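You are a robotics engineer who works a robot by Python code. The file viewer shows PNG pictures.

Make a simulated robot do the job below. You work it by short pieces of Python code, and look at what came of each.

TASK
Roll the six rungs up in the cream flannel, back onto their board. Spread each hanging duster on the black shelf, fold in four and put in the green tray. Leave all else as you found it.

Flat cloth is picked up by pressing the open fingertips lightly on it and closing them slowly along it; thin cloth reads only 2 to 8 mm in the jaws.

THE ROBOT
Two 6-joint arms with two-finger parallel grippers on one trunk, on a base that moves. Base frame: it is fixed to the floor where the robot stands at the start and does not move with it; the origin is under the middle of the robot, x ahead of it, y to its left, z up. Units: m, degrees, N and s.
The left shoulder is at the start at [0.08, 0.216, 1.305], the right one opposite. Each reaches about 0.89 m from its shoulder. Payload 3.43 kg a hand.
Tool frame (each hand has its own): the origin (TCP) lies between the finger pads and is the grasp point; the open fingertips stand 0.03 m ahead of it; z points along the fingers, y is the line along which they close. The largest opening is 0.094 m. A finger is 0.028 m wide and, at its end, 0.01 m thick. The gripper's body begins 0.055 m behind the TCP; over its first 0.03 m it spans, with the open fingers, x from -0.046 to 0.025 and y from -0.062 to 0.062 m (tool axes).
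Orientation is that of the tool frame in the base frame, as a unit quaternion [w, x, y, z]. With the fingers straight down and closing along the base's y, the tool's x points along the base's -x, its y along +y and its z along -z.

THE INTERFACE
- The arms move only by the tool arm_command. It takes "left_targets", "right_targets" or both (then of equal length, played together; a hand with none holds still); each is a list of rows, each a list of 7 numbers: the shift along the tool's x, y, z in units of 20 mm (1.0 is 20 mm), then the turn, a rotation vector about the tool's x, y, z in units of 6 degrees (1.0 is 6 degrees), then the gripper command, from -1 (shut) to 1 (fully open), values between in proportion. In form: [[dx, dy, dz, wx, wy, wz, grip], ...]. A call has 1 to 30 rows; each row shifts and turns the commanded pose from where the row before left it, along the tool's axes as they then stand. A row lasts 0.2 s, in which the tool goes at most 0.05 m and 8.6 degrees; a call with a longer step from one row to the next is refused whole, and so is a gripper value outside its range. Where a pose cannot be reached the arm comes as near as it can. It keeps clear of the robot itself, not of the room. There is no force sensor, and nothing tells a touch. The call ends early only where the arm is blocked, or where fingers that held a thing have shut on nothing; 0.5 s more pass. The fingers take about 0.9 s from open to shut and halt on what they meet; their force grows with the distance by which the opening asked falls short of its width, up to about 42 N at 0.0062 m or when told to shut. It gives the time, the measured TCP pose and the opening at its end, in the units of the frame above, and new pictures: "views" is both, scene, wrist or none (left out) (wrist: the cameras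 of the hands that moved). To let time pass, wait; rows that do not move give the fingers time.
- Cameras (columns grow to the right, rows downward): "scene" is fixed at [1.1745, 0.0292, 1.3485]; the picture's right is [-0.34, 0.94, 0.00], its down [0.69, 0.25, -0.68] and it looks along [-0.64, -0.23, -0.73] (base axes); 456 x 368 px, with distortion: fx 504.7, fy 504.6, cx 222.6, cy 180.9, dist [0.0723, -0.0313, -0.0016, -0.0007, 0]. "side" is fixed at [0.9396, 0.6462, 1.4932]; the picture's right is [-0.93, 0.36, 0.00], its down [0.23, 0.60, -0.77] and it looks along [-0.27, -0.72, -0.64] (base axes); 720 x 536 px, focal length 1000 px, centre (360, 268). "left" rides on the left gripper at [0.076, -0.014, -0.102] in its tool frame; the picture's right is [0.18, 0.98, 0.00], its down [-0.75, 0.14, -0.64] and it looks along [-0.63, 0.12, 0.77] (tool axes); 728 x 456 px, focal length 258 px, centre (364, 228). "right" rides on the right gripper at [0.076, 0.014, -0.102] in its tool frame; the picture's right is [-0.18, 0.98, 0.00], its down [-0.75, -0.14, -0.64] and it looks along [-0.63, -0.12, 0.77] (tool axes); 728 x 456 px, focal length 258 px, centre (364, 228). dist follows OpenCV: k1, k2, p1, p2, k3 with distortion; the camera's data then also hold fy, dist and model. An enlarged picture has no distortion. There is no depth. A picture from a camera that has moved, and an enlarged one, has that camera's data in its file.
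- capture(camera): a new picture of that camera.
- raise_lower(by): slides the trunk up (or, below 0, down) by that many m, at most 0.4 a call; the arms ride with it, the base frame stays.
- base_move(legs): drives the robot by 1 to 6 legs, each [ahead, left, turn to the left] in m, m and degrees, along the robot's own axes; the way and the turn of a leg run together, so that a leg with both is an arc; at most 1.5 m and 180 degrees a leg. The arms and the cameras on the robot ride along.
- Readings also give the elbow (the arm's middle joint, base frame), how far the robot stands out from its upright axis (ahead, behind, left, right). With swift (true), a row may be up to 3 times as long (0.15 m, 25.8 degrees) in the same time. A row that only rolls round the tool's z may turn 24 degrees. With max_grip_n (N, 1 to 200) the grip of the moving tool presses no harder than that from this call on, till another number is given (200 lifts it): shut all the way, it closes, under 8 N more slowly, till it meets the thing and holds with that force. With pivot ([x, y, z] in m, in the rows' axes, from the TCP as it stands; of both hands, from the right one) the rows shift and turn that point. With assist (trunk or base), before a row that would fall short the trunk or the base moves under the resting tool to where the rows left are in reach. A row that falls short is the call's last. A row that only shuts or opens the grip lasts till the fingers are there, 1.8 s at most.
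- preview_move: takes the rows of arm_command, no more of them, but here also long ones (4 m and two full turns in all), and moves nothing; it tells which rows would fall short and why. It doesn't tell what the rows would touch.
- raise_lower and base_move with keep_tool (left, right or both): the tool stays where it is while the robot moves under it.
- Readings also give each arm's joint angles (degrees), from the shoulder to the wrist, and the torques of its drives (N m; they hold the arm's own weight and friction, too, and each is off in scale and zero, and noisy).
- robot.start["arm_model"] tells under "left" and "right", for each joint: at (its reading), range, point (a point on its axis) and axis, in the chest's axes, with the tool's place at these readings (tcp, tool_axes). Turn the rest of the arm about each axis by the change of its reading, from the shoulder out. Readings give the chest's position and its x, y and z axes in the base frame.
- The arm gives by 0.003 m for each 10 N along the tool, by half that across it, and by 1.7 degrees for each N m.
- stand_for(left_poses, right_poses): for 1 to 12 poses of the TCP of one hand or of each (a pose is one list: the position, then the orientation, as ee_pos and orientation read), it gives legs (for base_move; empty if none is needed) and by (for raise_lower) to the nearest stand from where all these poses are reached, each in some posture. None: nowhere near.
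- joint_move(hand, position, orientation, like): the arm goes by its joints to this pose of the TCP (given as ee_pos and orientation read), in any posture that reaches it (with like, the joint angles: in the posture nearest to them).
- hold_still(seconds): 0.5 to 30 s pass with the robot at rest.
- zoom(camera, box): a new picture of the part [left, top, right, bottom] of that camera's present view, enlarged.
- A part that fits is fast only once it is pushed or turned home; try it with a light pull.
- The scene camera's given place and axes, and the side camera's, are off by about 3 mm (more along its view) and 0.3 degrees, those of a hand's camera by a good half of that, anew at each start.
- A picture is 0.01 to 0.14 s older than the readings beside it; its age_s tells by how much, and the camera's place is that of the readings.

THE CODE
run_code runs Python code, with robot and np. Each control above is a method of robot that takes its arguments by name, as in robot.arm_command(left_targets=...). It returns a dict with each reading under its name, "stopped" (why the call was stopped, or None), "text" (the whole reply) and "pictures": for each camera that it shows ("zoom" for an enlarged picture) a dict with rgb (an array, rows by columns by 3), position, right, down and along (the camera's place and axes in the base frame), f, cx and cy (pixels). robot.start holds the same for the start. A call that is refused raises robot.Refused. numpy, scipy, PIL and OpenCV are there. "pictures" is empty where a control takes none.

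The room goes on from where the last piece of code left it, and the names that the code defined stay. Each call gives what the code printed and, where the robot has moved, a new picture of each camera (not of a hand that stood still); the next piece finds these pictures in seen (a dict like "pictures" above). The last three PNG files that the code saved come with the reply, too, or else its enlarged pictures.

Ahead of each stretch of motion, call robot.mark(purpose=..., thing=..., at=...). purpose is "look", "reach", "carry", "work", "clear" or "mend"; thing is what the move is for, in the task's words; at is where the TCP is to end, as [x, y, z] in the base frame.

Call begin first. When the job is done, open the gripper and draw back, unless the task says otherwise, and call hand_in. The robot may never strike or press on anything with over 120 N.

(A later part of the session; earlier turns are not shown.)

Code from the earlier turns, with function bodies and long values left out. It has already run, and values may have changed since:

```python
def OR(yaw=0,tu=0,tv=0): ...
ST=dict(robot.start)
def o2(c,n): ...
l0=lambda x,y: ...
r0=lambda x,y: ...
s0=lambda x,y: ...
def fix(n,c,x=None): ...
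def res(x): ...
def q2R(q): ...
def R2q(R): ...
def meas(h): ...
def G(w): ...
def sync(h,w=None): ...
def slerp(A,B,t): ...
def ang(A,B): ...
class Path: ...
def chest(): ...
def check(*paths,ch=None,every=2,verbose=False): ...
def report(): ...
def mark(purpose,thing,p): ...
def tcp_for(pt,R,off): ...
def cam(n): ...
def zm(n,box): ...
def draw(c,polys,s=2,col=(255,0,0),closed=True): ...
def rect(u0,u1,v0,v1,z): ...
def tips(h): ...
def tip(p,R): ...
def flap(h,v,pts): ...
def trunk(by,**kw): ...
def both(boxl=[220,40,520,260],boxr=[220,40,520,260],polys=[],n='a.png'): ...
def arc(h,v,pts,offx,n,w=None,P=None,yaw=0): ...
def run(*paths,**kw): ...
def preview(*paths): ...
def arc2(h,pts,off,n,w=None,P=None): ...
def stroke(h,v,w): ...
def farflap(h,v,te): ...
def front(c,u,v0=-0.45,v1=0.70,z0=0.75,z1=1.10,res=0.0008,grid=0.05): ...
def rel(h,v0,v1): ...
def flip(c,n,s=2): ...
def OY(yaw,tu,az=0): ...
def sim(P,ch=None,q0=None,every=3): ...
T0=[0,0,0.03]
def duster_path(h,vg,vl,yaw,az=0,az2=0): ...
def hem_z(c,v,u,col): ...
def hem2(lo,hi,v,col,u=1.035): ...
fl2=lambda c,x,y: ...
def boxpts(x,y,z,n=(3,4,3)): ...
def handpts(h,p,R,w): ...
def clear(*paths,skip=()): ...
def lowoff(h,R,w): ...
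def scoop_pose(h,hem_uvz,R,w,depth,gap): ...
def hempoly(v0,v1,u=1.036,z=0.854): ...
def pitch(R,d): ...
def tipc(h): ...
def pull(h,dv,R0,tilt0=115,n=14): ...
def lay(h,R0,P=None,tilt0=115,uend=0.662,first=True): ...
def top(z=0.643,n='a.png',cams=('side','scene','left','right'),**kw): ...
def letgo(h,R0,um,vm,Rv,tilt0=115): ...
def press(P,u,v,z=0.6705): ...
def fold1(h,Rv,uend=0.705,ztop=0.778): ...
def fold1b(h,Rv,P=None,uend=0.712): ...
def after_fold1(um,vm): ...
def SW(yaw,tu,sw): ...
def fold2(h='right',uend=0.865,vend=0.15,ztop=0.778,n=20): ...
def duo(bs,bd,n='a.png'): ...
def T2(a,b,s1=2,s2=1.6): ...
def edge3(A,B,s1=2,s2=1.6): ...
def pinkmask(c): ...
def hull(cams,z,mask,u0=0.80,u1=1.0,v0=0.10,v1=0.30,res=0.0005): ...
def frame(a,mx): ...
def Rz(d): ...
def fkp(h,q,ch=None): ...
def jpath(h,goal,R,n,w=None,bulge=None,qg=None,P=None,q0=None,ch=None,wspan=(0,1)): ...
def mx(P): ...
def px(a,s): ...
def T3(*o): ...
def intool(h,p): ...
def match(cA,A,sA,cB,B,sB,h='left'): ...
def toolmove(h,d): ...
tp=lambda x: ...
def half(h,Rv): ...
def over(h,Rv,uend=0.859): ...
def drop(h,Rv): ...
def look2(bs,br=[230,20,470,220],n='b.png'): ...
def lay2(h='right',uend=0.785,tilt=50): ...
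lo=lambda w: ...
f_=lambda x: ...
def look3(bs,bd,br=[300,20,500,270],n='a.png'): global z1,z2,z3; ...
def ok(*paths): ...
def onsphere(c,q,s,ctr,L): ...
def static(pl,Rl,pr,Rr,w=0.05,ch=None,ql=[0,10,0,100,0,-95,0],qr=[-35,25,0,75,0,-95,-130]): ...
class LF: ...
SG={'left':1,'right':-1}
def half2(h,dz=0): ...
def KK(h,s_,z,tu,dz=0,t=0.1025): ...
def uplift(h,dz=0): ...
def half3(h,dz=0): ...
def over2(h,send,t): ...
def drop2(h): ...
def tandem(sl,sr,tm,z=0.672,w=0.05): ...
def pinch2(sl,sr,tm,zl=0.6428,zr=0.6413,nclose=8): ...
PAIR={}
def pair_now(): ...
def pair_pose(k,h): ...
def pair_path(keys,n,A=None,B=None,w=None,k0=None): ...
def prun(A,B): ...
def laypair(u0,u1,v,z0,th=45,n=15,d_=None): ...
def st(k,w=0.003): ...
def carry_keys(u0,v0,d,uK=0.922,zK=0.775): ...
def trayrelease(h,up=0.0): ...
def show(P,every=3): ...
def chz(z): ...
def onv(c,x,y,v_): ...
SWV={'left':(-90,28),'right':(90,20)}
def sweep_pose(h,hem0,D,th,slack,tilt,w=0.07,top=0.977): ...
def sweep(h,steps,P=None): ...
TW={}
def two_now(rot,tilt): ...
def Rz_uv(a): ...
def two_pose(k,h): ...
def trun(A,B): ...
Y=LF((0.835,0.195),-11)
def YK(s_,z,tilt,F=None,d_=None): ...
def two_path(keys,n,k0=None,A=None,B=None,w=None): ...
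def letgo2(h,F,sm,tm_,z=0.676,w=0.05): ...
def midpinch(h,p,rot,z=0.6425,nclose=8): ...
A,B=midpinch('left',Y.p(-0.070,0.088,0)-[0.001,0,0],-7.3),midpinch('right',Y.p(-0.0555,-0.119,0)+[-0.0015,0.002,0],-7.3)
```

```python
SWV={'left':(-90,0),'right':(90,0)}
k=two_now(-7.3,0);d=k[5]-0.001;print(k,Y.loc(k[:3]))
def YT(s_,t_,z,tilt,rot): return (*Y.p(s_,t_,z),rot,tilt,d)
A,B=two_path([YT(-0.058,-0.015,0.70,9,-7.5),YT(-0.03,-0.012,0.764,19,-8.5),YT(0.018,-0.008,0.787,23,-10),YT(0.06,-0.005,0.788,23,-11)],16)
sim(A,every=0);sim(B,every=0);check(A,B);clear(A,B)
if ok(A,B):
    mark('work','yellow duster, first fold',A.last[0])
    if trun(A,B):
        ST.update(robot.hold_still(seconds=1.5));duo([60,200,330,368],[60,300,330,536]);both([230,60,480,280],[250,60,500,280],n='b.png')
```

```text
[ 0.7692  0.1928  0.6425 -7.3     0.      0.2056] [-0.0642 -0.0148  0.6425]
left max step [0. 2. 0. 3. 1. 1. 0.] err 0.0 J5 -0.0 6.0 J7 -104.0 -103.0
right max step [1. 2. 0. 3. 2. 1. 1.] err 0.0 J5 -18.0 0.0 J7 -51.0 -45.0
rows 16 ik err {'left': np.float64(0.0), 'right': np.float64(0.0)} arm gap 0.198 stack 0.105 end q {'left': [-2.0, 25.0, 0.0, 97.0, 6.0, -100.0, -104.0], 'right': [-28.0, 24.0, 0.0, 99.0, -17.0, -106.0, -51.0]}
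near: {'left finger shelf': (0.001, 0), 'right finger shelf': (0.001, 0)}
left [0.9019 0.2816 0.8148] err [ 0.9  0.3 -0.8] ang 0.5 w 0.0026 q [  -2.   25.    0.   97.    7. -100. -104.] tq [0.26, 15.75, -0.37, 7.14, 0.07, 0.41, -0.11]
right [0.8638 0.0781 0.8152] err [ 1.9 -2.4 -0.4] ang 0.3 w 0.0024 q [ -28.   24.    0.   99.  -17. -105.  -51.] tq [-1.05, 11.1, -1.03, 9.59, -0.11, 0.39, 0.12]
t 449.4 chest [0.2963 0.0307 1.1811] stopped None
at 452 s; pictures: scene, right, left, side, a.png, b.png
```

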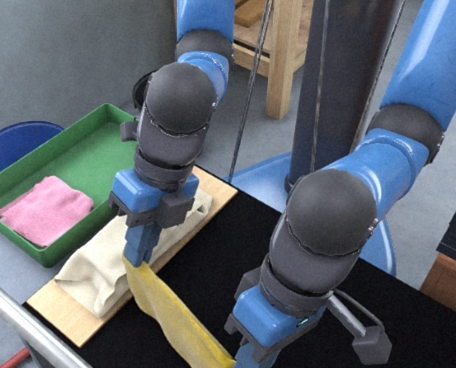

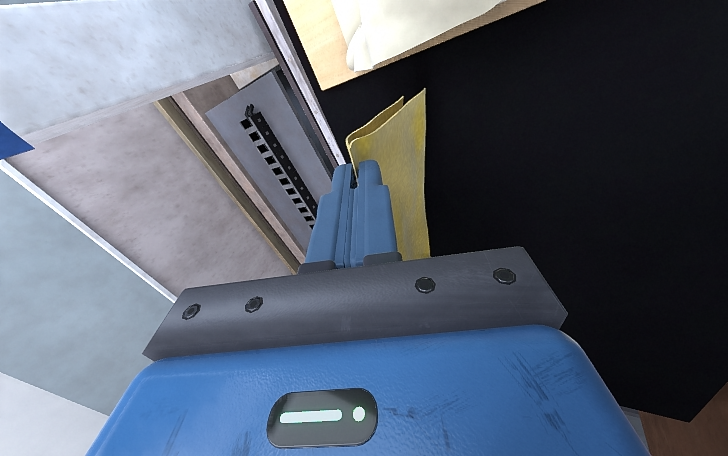

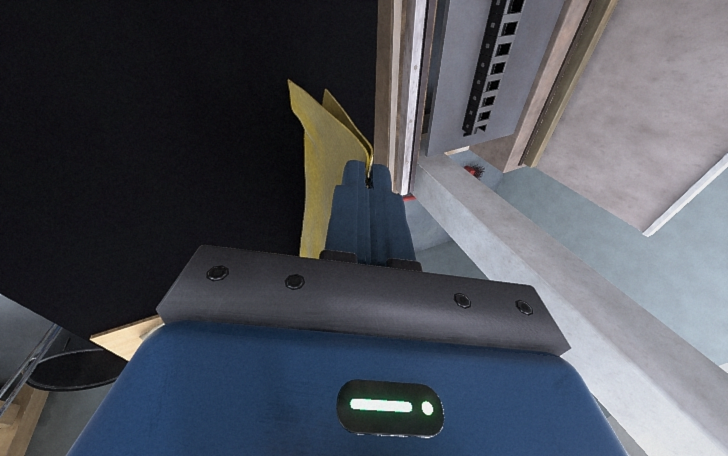

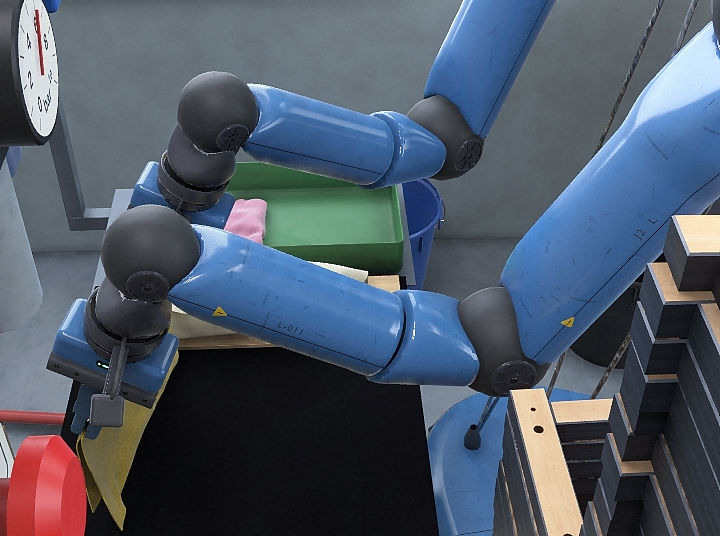

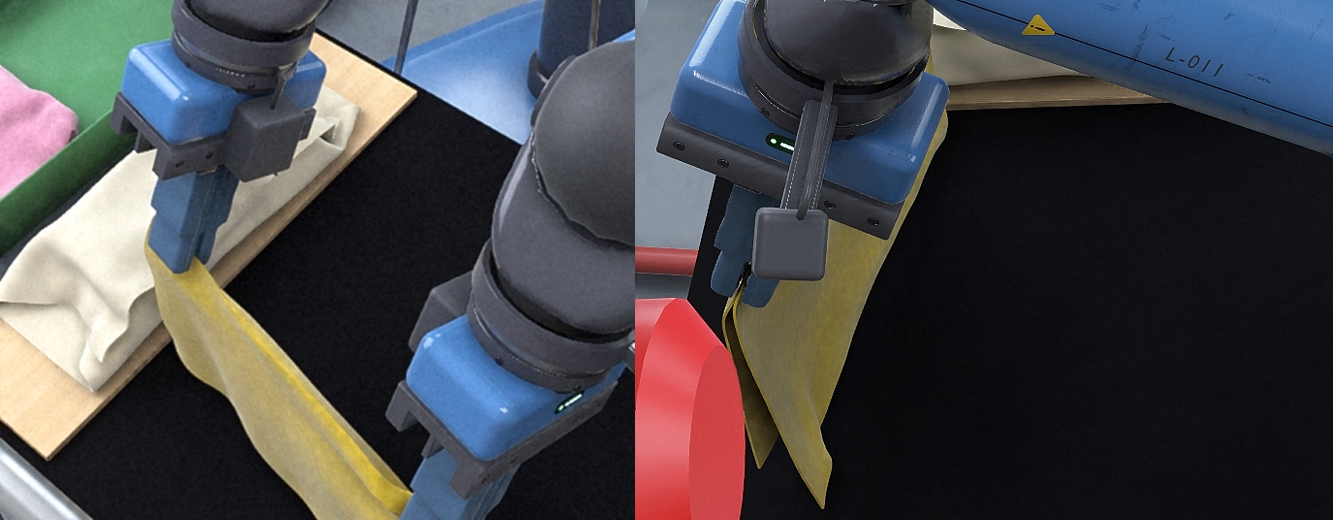

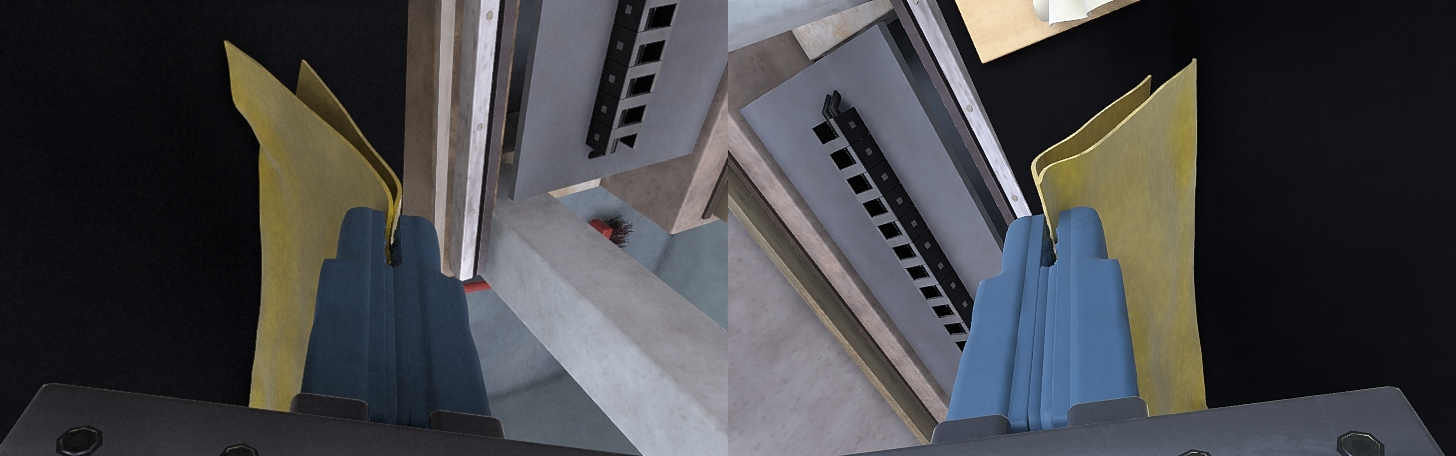

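```python
A,B=two_path([YT(0.028,-0.005,0.768,24,-11),YT(-0.008,-0.005,0.751,26,-11.5),YT(-0.043,-0.005,0.719,29,-12),YT(-0.07,-0.005,0.686,32,-12.5),YT(-0.09,-0.005,0.658,35,-13)],16)
check(A,B);clear(A,B)
if ok(A,B):
    mark('work','yellow duster, first fold',A.last[0])
    if trun(A,B): Y.view(z=0.646,a0=-0.16,a1=0.10,t0=-0.17,t1=0.17,res=0.0006)
```

```text
rows 16 ik err {'left': np.float64(0.0), 'right': np.float64(0.0)} arm gap 0.179 stack 0.069 end q {'left': [9.0, -9.0, 0.0, 111.0, 17.0, -72.0, -120.0], 'right': [-52.0, 1.0, 0.0, 101.0, -33.0, -90.0, -22.0]}
near: {'left finger shelf': (0.011, 16), 'right finger shelf': (0.011, 16)}
left [0.7524 0.3115 0.6823] err [ 0.4  0.7 -0.3] ang 0.2 w 0.0026 q [   9.   -8.    0.  111.   17.  -72. -120.] tq [-0.54, 6.71, -0.08, 7.35, 0.19, 0.6, -0.08]
right [0.7074 0.1095 0.6827] err [ 1.5 -1.9  0.1] ang 0.4 w 0.0024 q [-51.   1.   0. 101. -33. -90. -22.] tq [-0.21, 6.29, -1.28, 10.21, -0.31, 0.19, 0.09]
t 455.2 chest [0.2962 0.0305 1.1811] stopped None
at 455 s; pictures: scene, right, left, side, a.png
```

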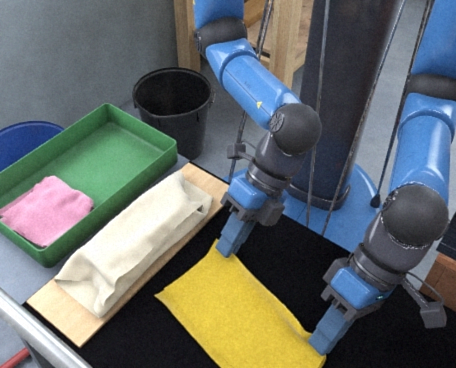

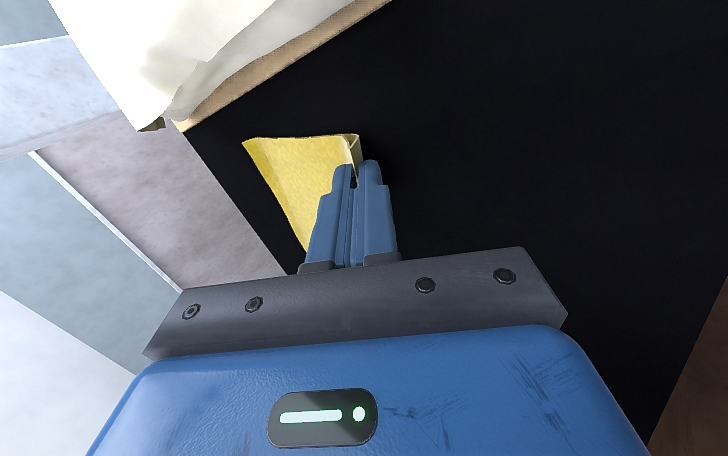

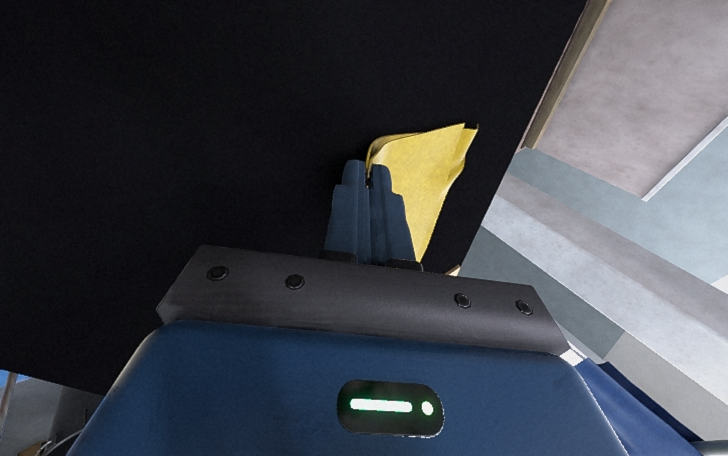

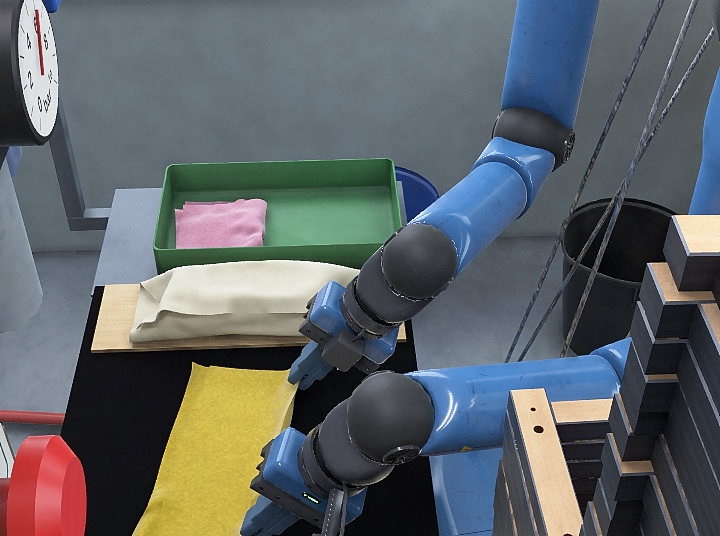

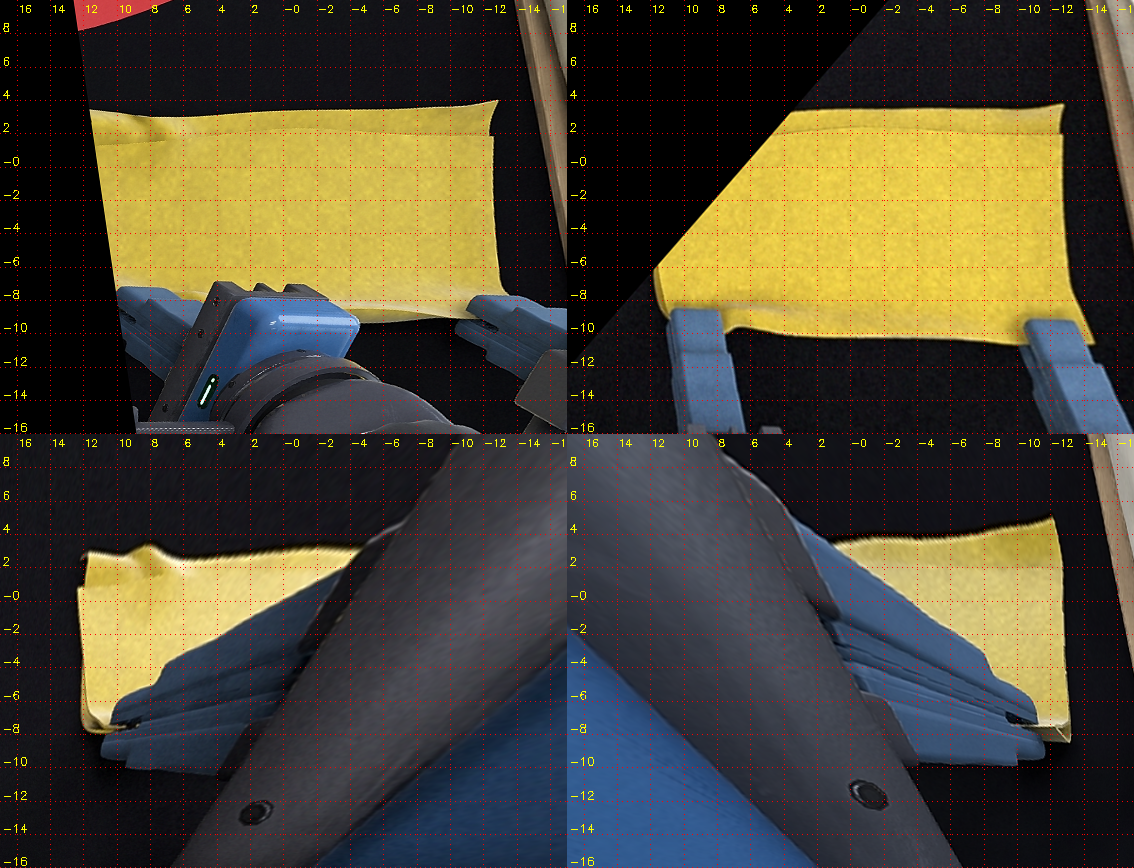

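```python
def rel1(h,F):
    t=F.loc(tipc(h));P=Path(h);rot=TW['k'][3];Rt=lambda tl:Rz_uv(rot)@OR(-90*SG[h],tl)
    for ds,dz,tl,w_ in [(-0.002,0.001,33,0.018),(-0.007,0.002,30,0.036),(-0.013,0.004,27,0.044),(-0.017,0.008,24,0.05)]: P.add(tcp_for(F.p(t[0]+ds,t[1],t[2]+dz),Rt(tl),T0),Rt(tl),w_)
    return P,t
def tandem2(F,sl,sr,tm,z=0.672):
    a,t=rel1('left',F);arc2('left',[F.k(t[0]-0.019,t[1]-0.002,0.684,-84,19),F.k(t[0]-0.012,0.62*t[1]+0.38*tm,0.695,-46,11),F.k(sl,tm,z,0,8)],T0,16,w=0.05,P=a)
    b,t=rel1('right',F);arc2('right',[F.k(t[0]-0.016,t[1],0.686,94,19),F.k(t[0]+0.04,t[1]+0.008,0.70,115,11),F.k(sr-0.012,0.5*t[1]+0.5*tm,0.692,150,5),F.k(sr,tm,z,180,3)],T0,16,w=0.05,P=b)
    return a,b
A,B=tandem2(Y,-0.085,0.036,-0.002);check(A,B);clear(A,B);print(mx(A),mx(B))
if ok(A,B):
    mark('reach','yellow duster, middle line for the second fold',A.last[0])
    if run(A,B): Y.view(z=0.645,a0=-0.14,a1=0.08,t0=-0.15,t1=0.15,res=0.0005)
```

```text
rows 20 ik err {'left': np.float64(0.0), 'right': np.float64(0.0)} arm gap 0.108 stack 0.069 end q {'left': [-13.0, 4.0, 0.0, 107.0, 1.0, -104.0, -5.0], 'right': [-31.0, 40.0, 0.0, 52.0, -2.0, -91.0, -131.0]}
near: {'left finger shelf': (0.005, 2), 'right finger shelf': (0.005, 2)}
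(np.float64(0.01), np.float64(8.4)) (np.float64(0.022), np.float64(7.6))
left [0.748  0.2105 0.7009] err [ 0.9  0.5 -0.8] ang 0.4 w 0.05 q [ -13.    4.    0.  107.    1. -104.   -5.] tq [0.45, 9.77, -0.35, 7.39, 0.08, 0.06, -0.15]
right [0.8696 0.1847 0.7013] err [ 1.2 -1.8 -0.7] ang 0.1 w 0.0502 q [ -31.   40.    0.   52.   -2.  -91. -131.] tq [-0.58, 14.33, -1.25, 9.81, 0.21, 0.03, 0.15]
t 459.8 chest [0.2965 0.0305 1.1811] stopped None
at 460 s; pictures: scene, right, left, side, a.png
```

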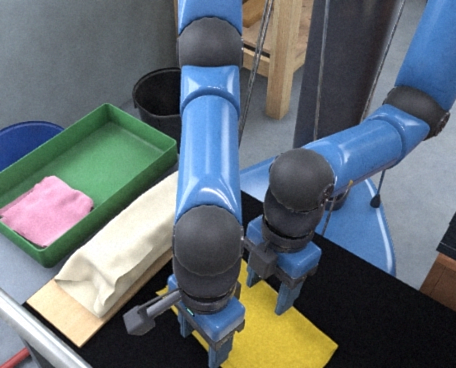

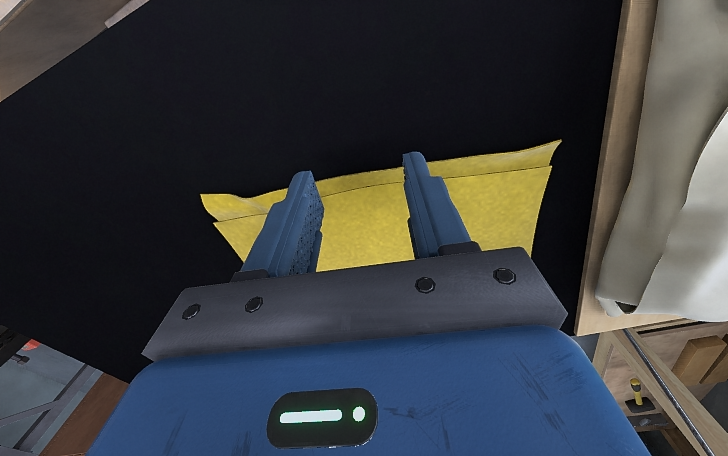

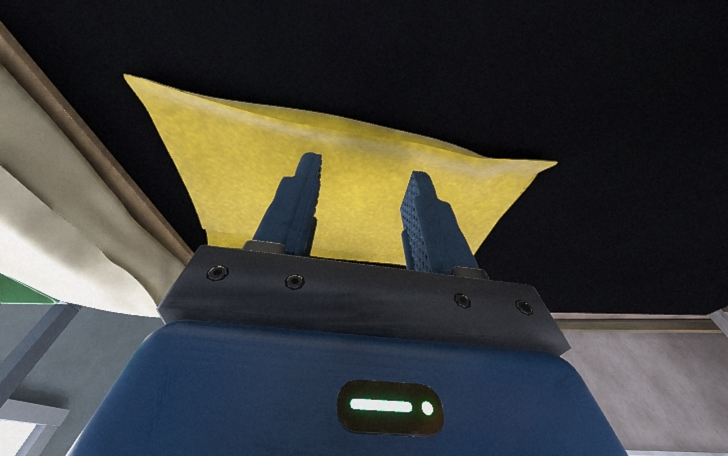

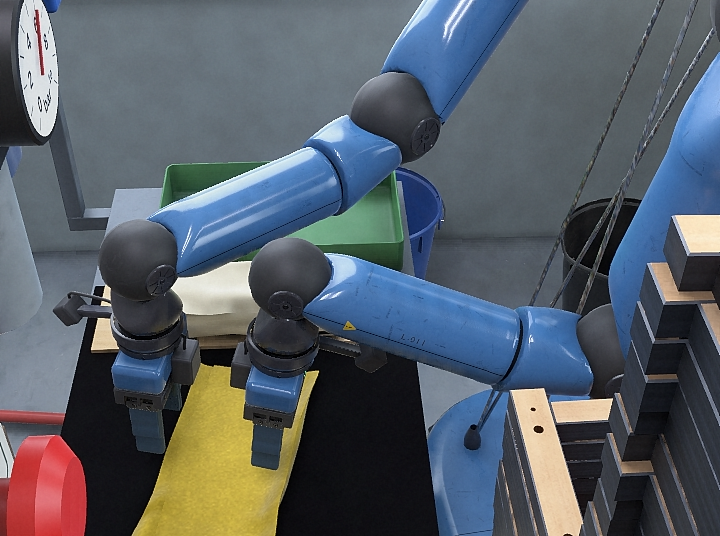

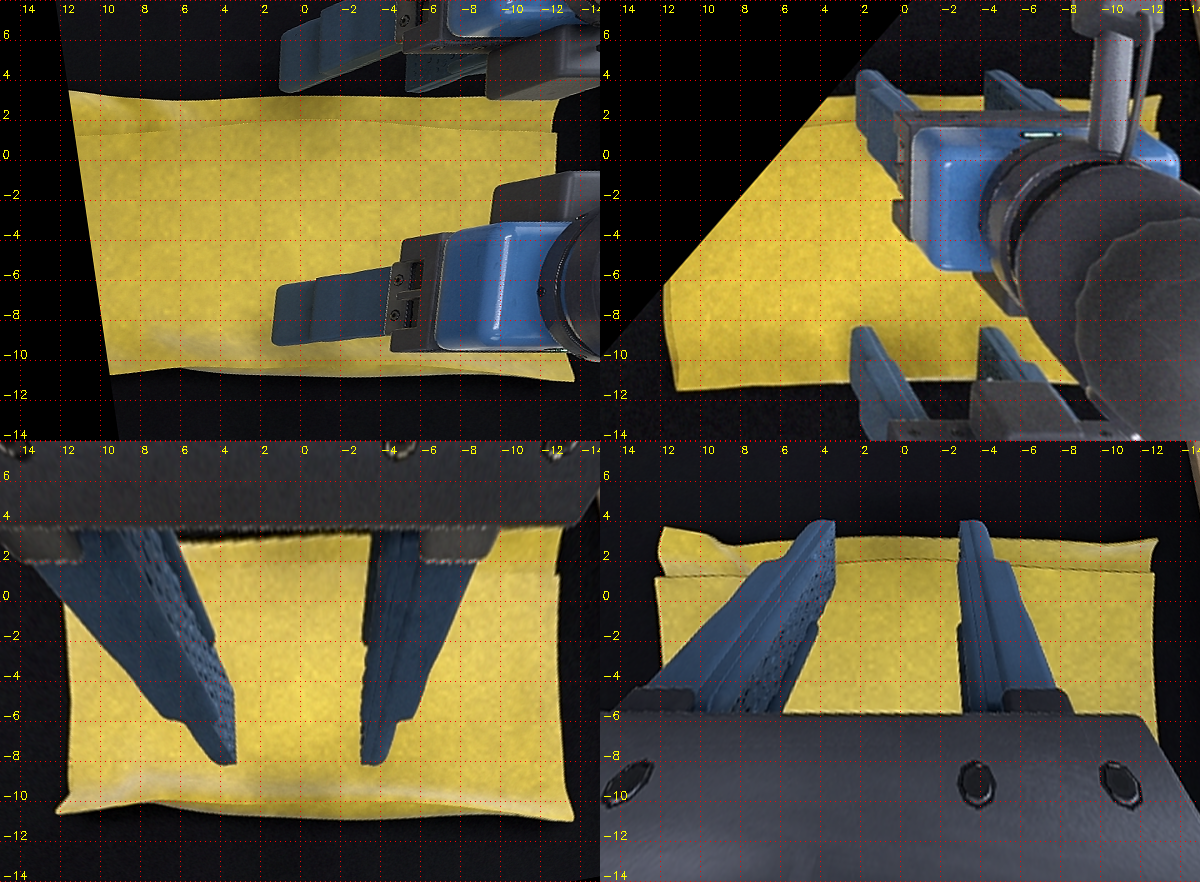

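```python
L=Y
A,B=pinch2(-0.090,0.031,0.0,zl=0.6430,zr=0.6412)
check(A,B);clear(A,B)
if ok(A,B):
    mark('reach','yellow duster, middle line for the second fold',A.last[0])
    if run(A,B):
        Y.view(z=0.645,a0=-0.14,a1=0.08,t0=-0.15,t1=0.15,res=0.0005);both([300,110,440,220],[290,110,430,220],n='b.png')
```

```text
rows 14 ik err {'left': np.float64(0.0), 'right': np.float64(0.0)} arm gap 0.108 stack 0.132 end q {'left': [-13.0, 2.0, 0.0, 104.0, 1.0, -99.0, -5.0], 'right': [-32.0, 41.0, 0.0, 46.0, -2.0, -85.0, -130.0]}
near: {'left finger shelf': (0.0, 4), 'right finger shelf': (0.0, 4)}
left [0.744  0.2131 0.6743] err [1.4 0.2 1.6] ang 0.4 w 0.0031 q [-13.   3.   0. 104.   1. -99.  -6.] tq [-0.06, 7.67, -0.15, 5.38, -0.12, -0.1, -0.18]
right [0.8647 0.1876 0.6723] err [ 0.8 -1.8  1.1] ang 0.3 w 0.0019 q [ -32.   41.    0.   46.   -2.  -85. -130.] tq [-0.8, 13.39, -1.17, 8.11, 0.17, 0.02, 0.12]
t 465.6 chest [0.2956 0.0303 1.1812] stopped None
at 466 s; pictures: scene, right, left, side, a.png, b.png
```

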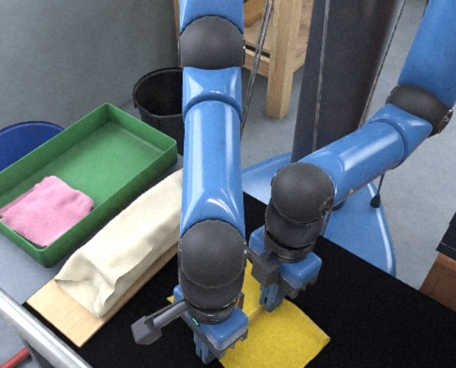

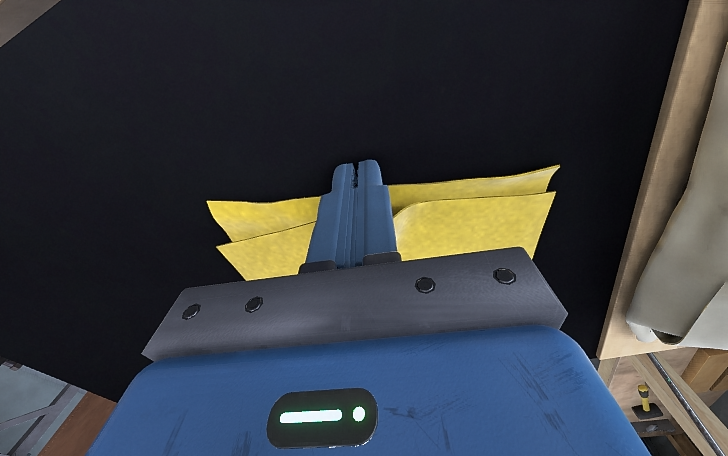

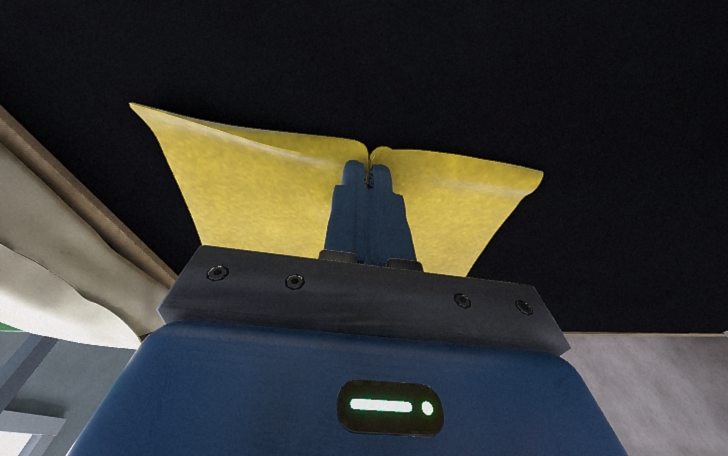

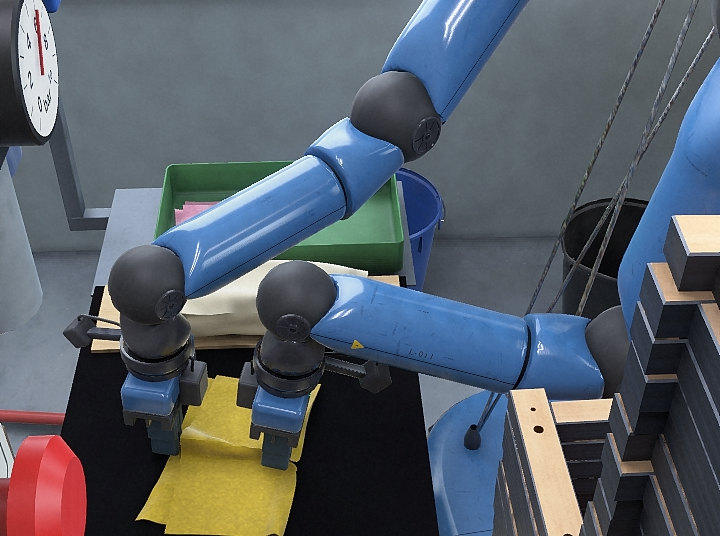

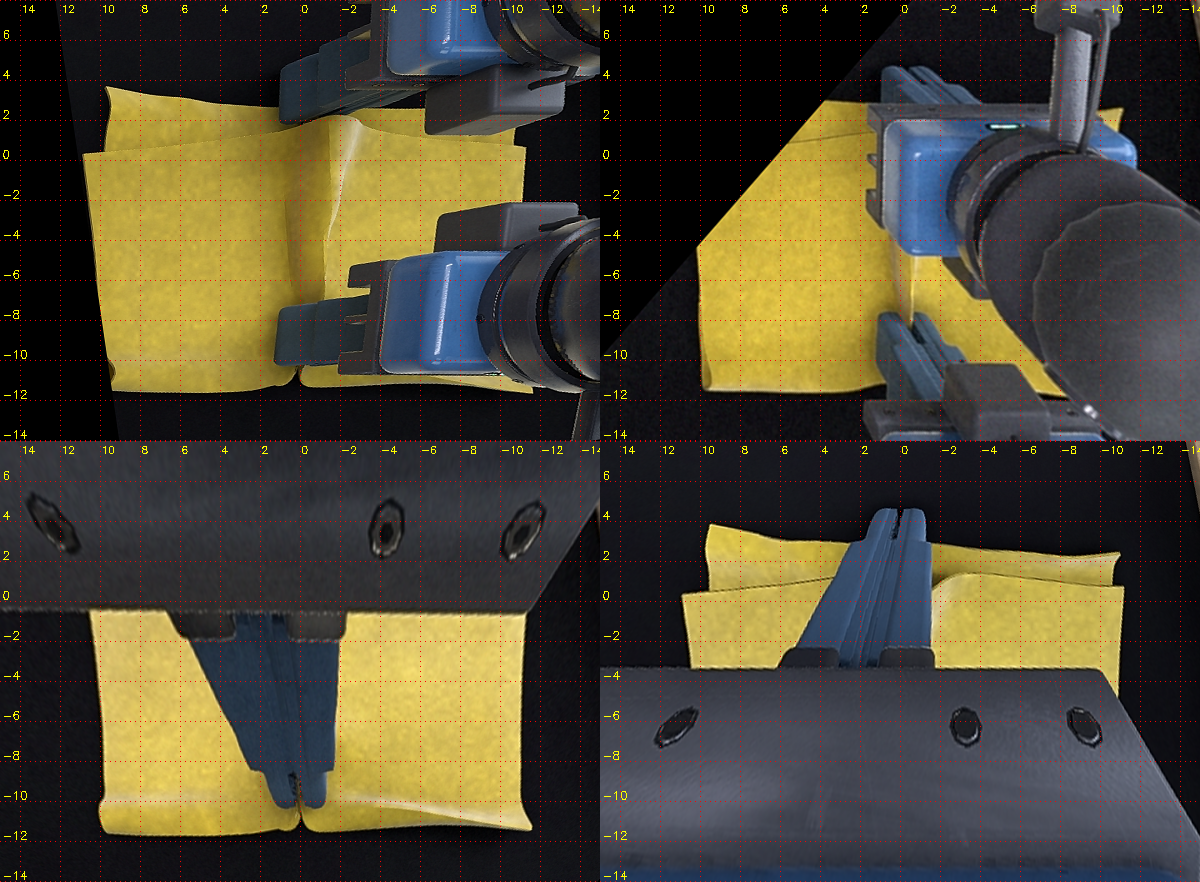

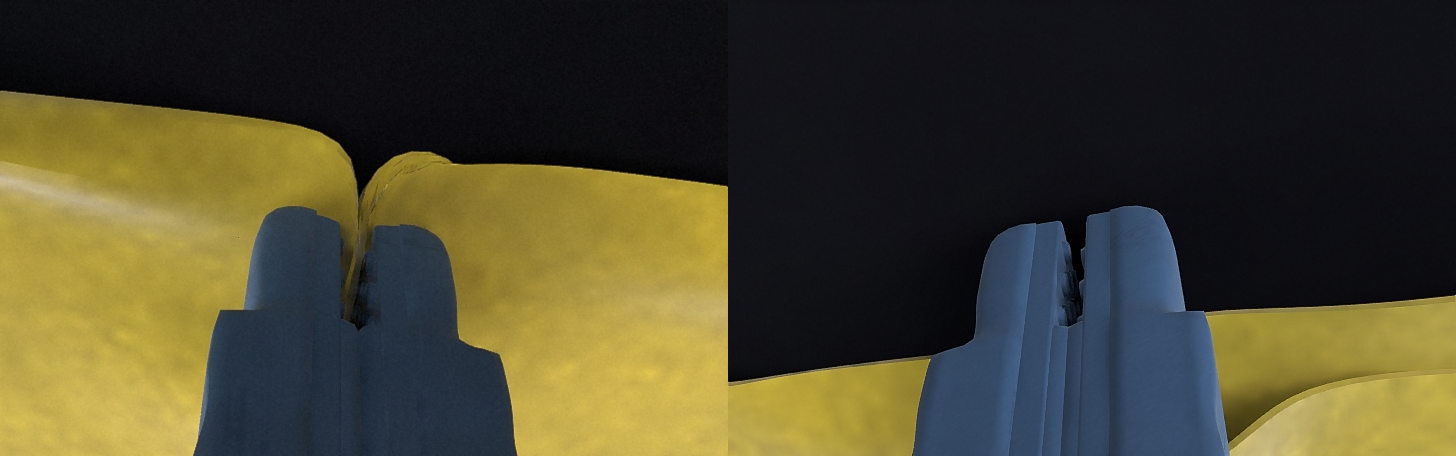

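```python
duo([195,320,260,368],[140,405,235,475])
```

```text
at 466 s; pictures: a.png
```

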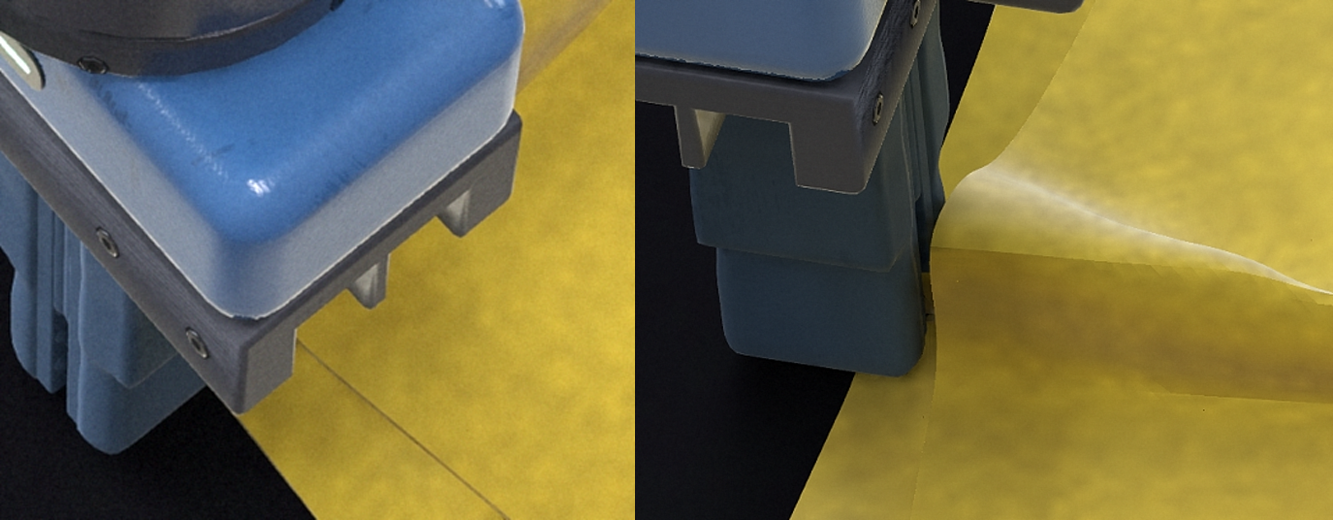

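```python
c_,ph,d=pair_now();print(c_,ph,d);PAIR['k']=np.array([*c_,ph,0,d,8,-3]);d-=0.002
A,B=pair_path([(c_[0]+0.001,c_[1],0.69,ph-3,1,d,8,-3),(0.845,0.192,0.745,-38,9,d,6,0),(0.885,0.188,0.764,-90,18,d,3,3)],20)
check(A,B);clear(A,B)
if ok(A,B):
    mark('work','yellow duster, second fold',A.last[0])
    if prun(A,B):
        ST.update(robot.hold_still(seconds=1.5));duo([100,230,270,368],[80,330,260,520]);both([230,60,480,280],[250,60,500,280],n='b.png')
```

```text
[0.806  0.2006 0.6421] -11.0 0.121
rows 20 ik err {'left': np.float64(0.0), 'right': np.float64(0.0)} arm gap 0.109 stack 0.128 end q {'left': [-6.0, 22.0, 0.0, 98.0, 3.0, -102.0, -90.0], 'right': [-28.0, 28.0, 0.0, 89.0, -8.0, -100.0, -58.0]}
near: {'left finger shelf': (0.0, 0), 'right finger shelf': (0.0, 0)}
left [0.8775 0.2489 0.7919] err [ 1.7 -0.2 -0.6] ang 0.2 w 0.0029 q [  -6.   22.    0.   98.    3. -102.  -90.] tq [-0.16, 14.8, -0.31, 7.61, -0.13, 0.28, -0.1]
right [0.8776 0.1254 0.7922] err [ 1.9 -1.5 -0.3] ang 0.2 w 0.0019 q [ -28.   28.    0.   89.   -8. -100.  -58.] tq [-0.02, 12.78, -1.39, 9.09, 0.06, 0.31, 0.11]
t 470.2 chest [0.2965 0.0305 1.1811] stopped None
at 472 s; pictures: scene, right, left, side, a.png, b.png
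```

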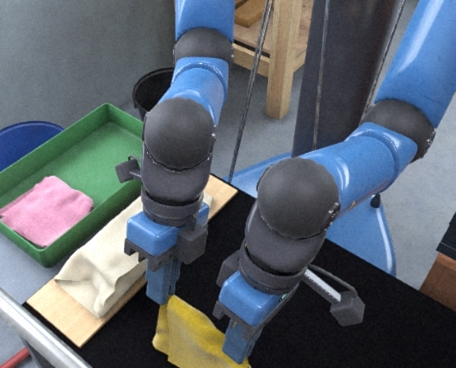

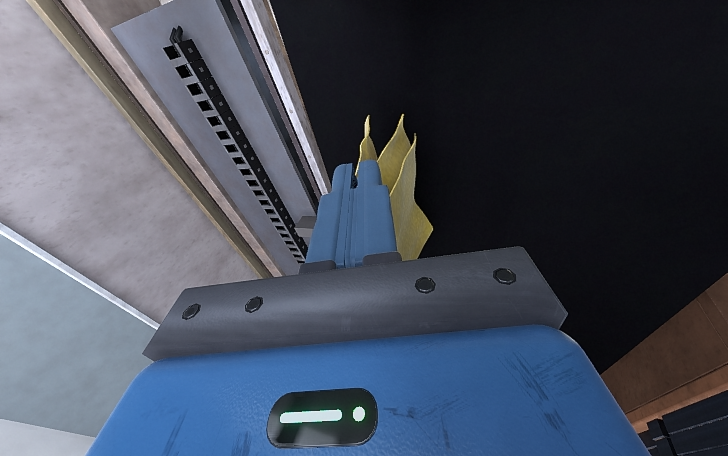

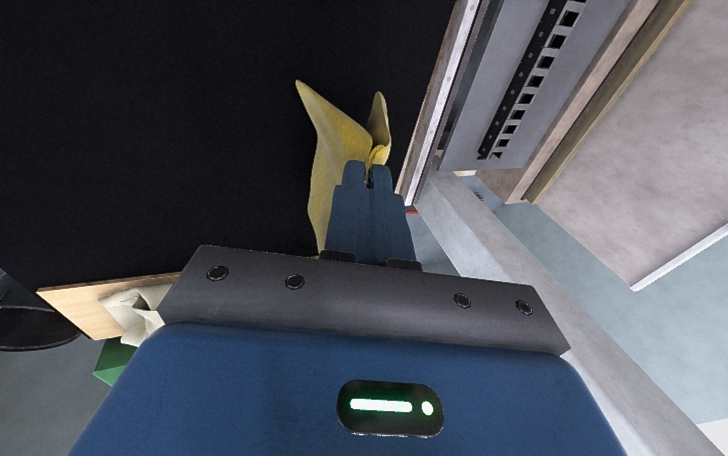

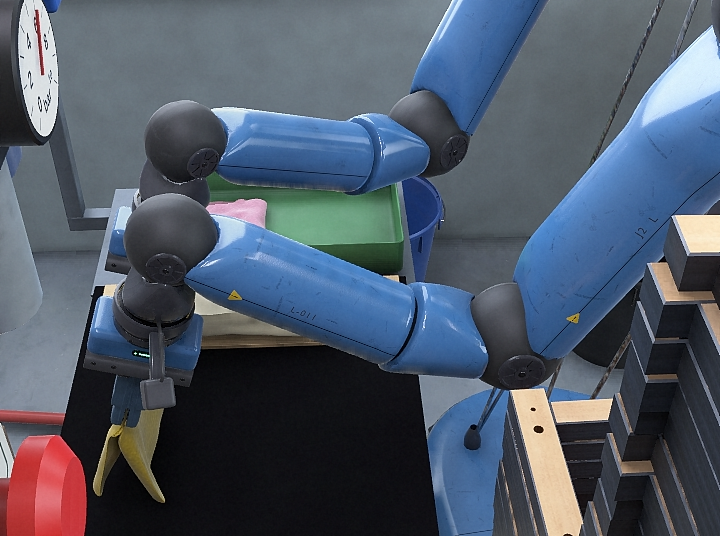

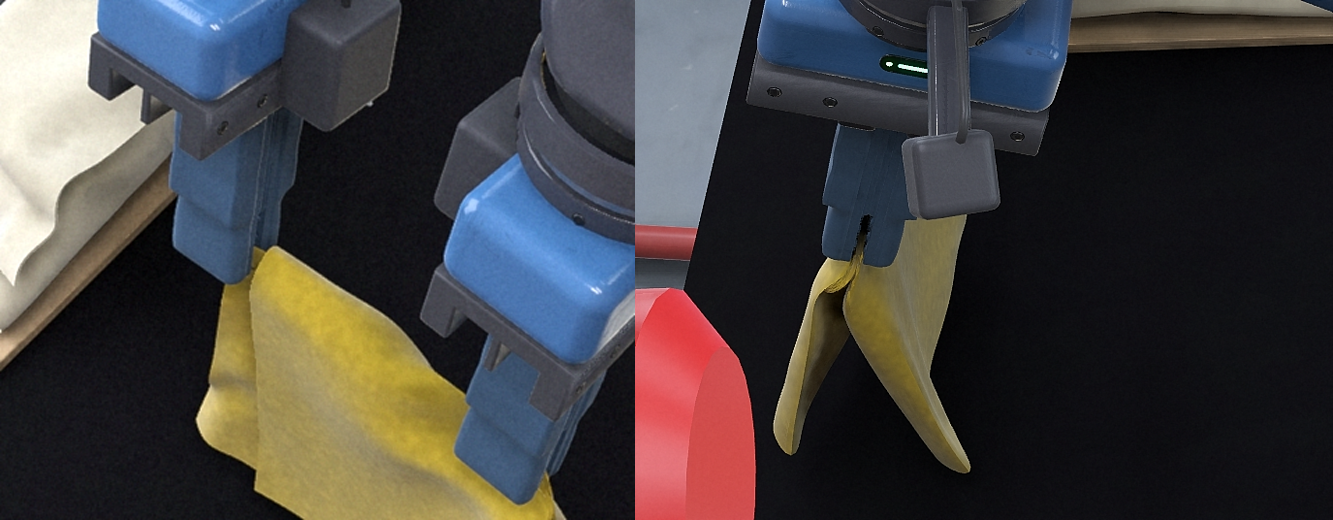

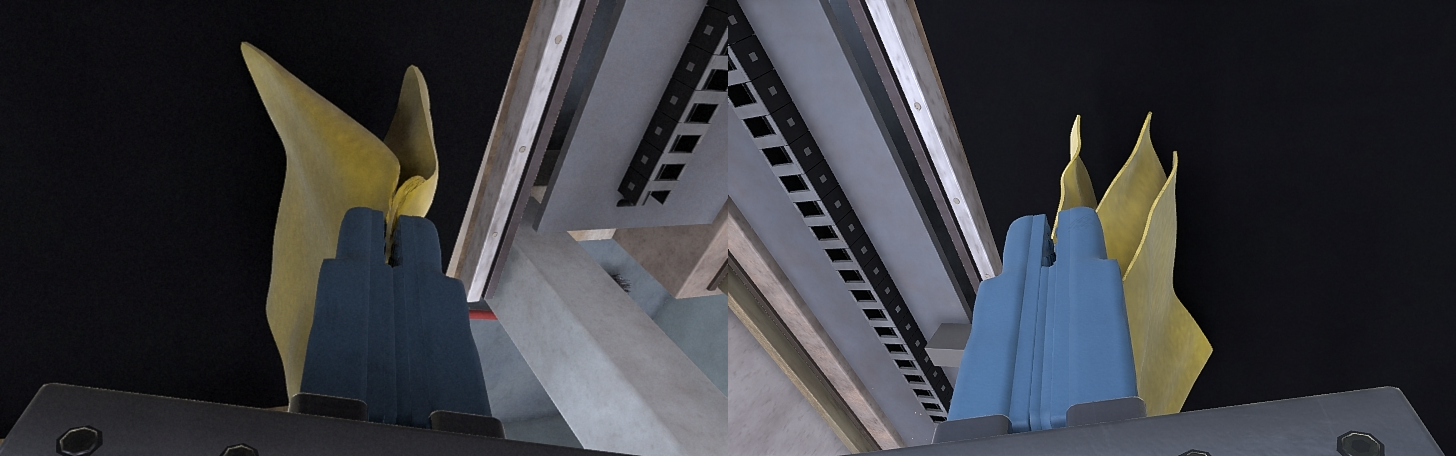

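```python
z2=zm('side',[80,330,260,520]);z3=zm('left',[230,60,480,280]);z4=zm('right',[250,60,500,280]);s2=520/536
print('near left corner',T3((z2,(968-636,472),s2),(z3,(243,42),1),(z4,(1212-728,349),1)))
print('far left corner',T3((z2,(790-636,455),s2),(z3,(414,66),1)))
```

```text
near left corner (array([0.8612, 0.2694, 0.6532]), [0.0005, 0.0009, 0.0004])
far left corner (array([0.9235, 0.2729, 0.672 ]), [0.0004, 0.0004])
at 472 s; pictures: 708_zoom.png, 709_zoom.png, 710_zoom.png
```

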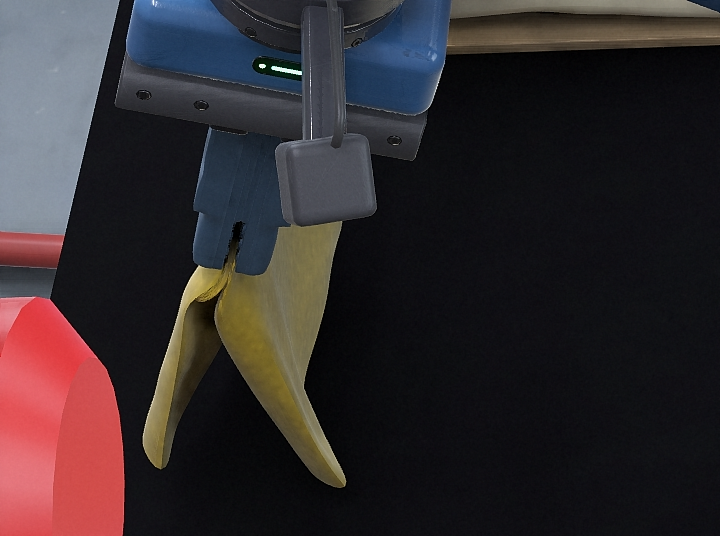

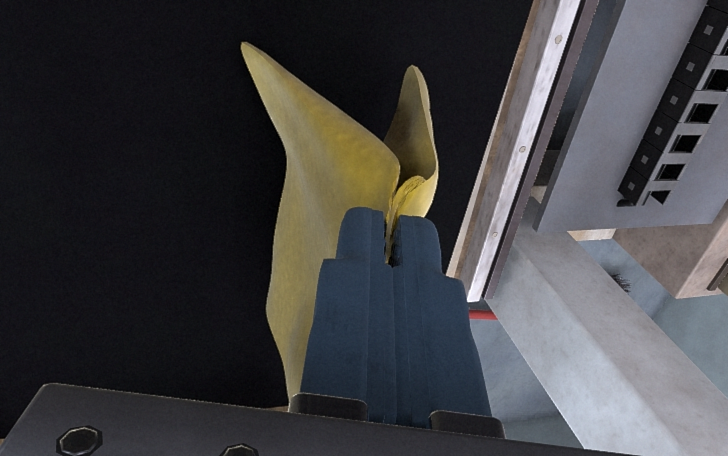

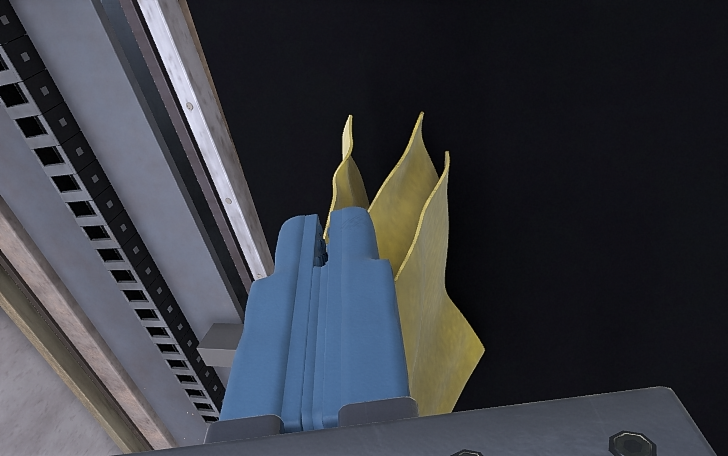

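```python
A,B=pair_path([(0.866,0.188,0.747,-90,25,d,3,3),(0.82,0.188,0.731,-90,32,d,3,3),(0.778,0.188,0.692,-90,39,d,3,3),(0.743,0.188,0.657,-90,44,d,3,3)],16)
check(A,B);clear(A,B)
if ok(A,B):
    mark('work','yellow duster, second fold',A.last[0])
    if prun(A,B): duo([150,210,300,368],[150,360,300,520]);both([300,60,520,280],[220,60,440,280],n='b.png')
```

```text
rows 16 ik err {'left': np.float64(0.0), 'right': np.float64(0.0)} arm gap 0.122 stack 0.126 end q {'left': [-6.0, -20.0, 0.0, 116.0, 5.0, -52.0, -94.0], 'right': [-51.0, -3.0, 0.0, 101.0, -36.0, -72.0, -30.0]}
near: {'left finger shelf': (0.009, 16), 'right finger shelf': (0.009, 16), 'right cam roll': (0.015, 16)}
left [0.7226 0.2497 0.6779] err [ 0.4  0.6 -0.7] ang 0.3 w 0.0027 q [ -5. -20.   0. 116.   6. -53. -95.] tq [0.21, 3.56, 0.18, 7.79, 0.03, 0.66, -0.16]
right [0.7234 0.1256 0.6782] err [ 1.3 -1.3 -0.4] ang 0.4 w 0.0019 q [-51.  -3.   0. 101. -36. -72. -30.] tq [0.17, 5.54, -1.28, 10.37, -0.4, 0.42, 0.06]
t 475.6 chest [0.2962 0.0305 1.1811] stopped None
at 476 s; pictures: scene, right, left, side, a.png, b.png
```

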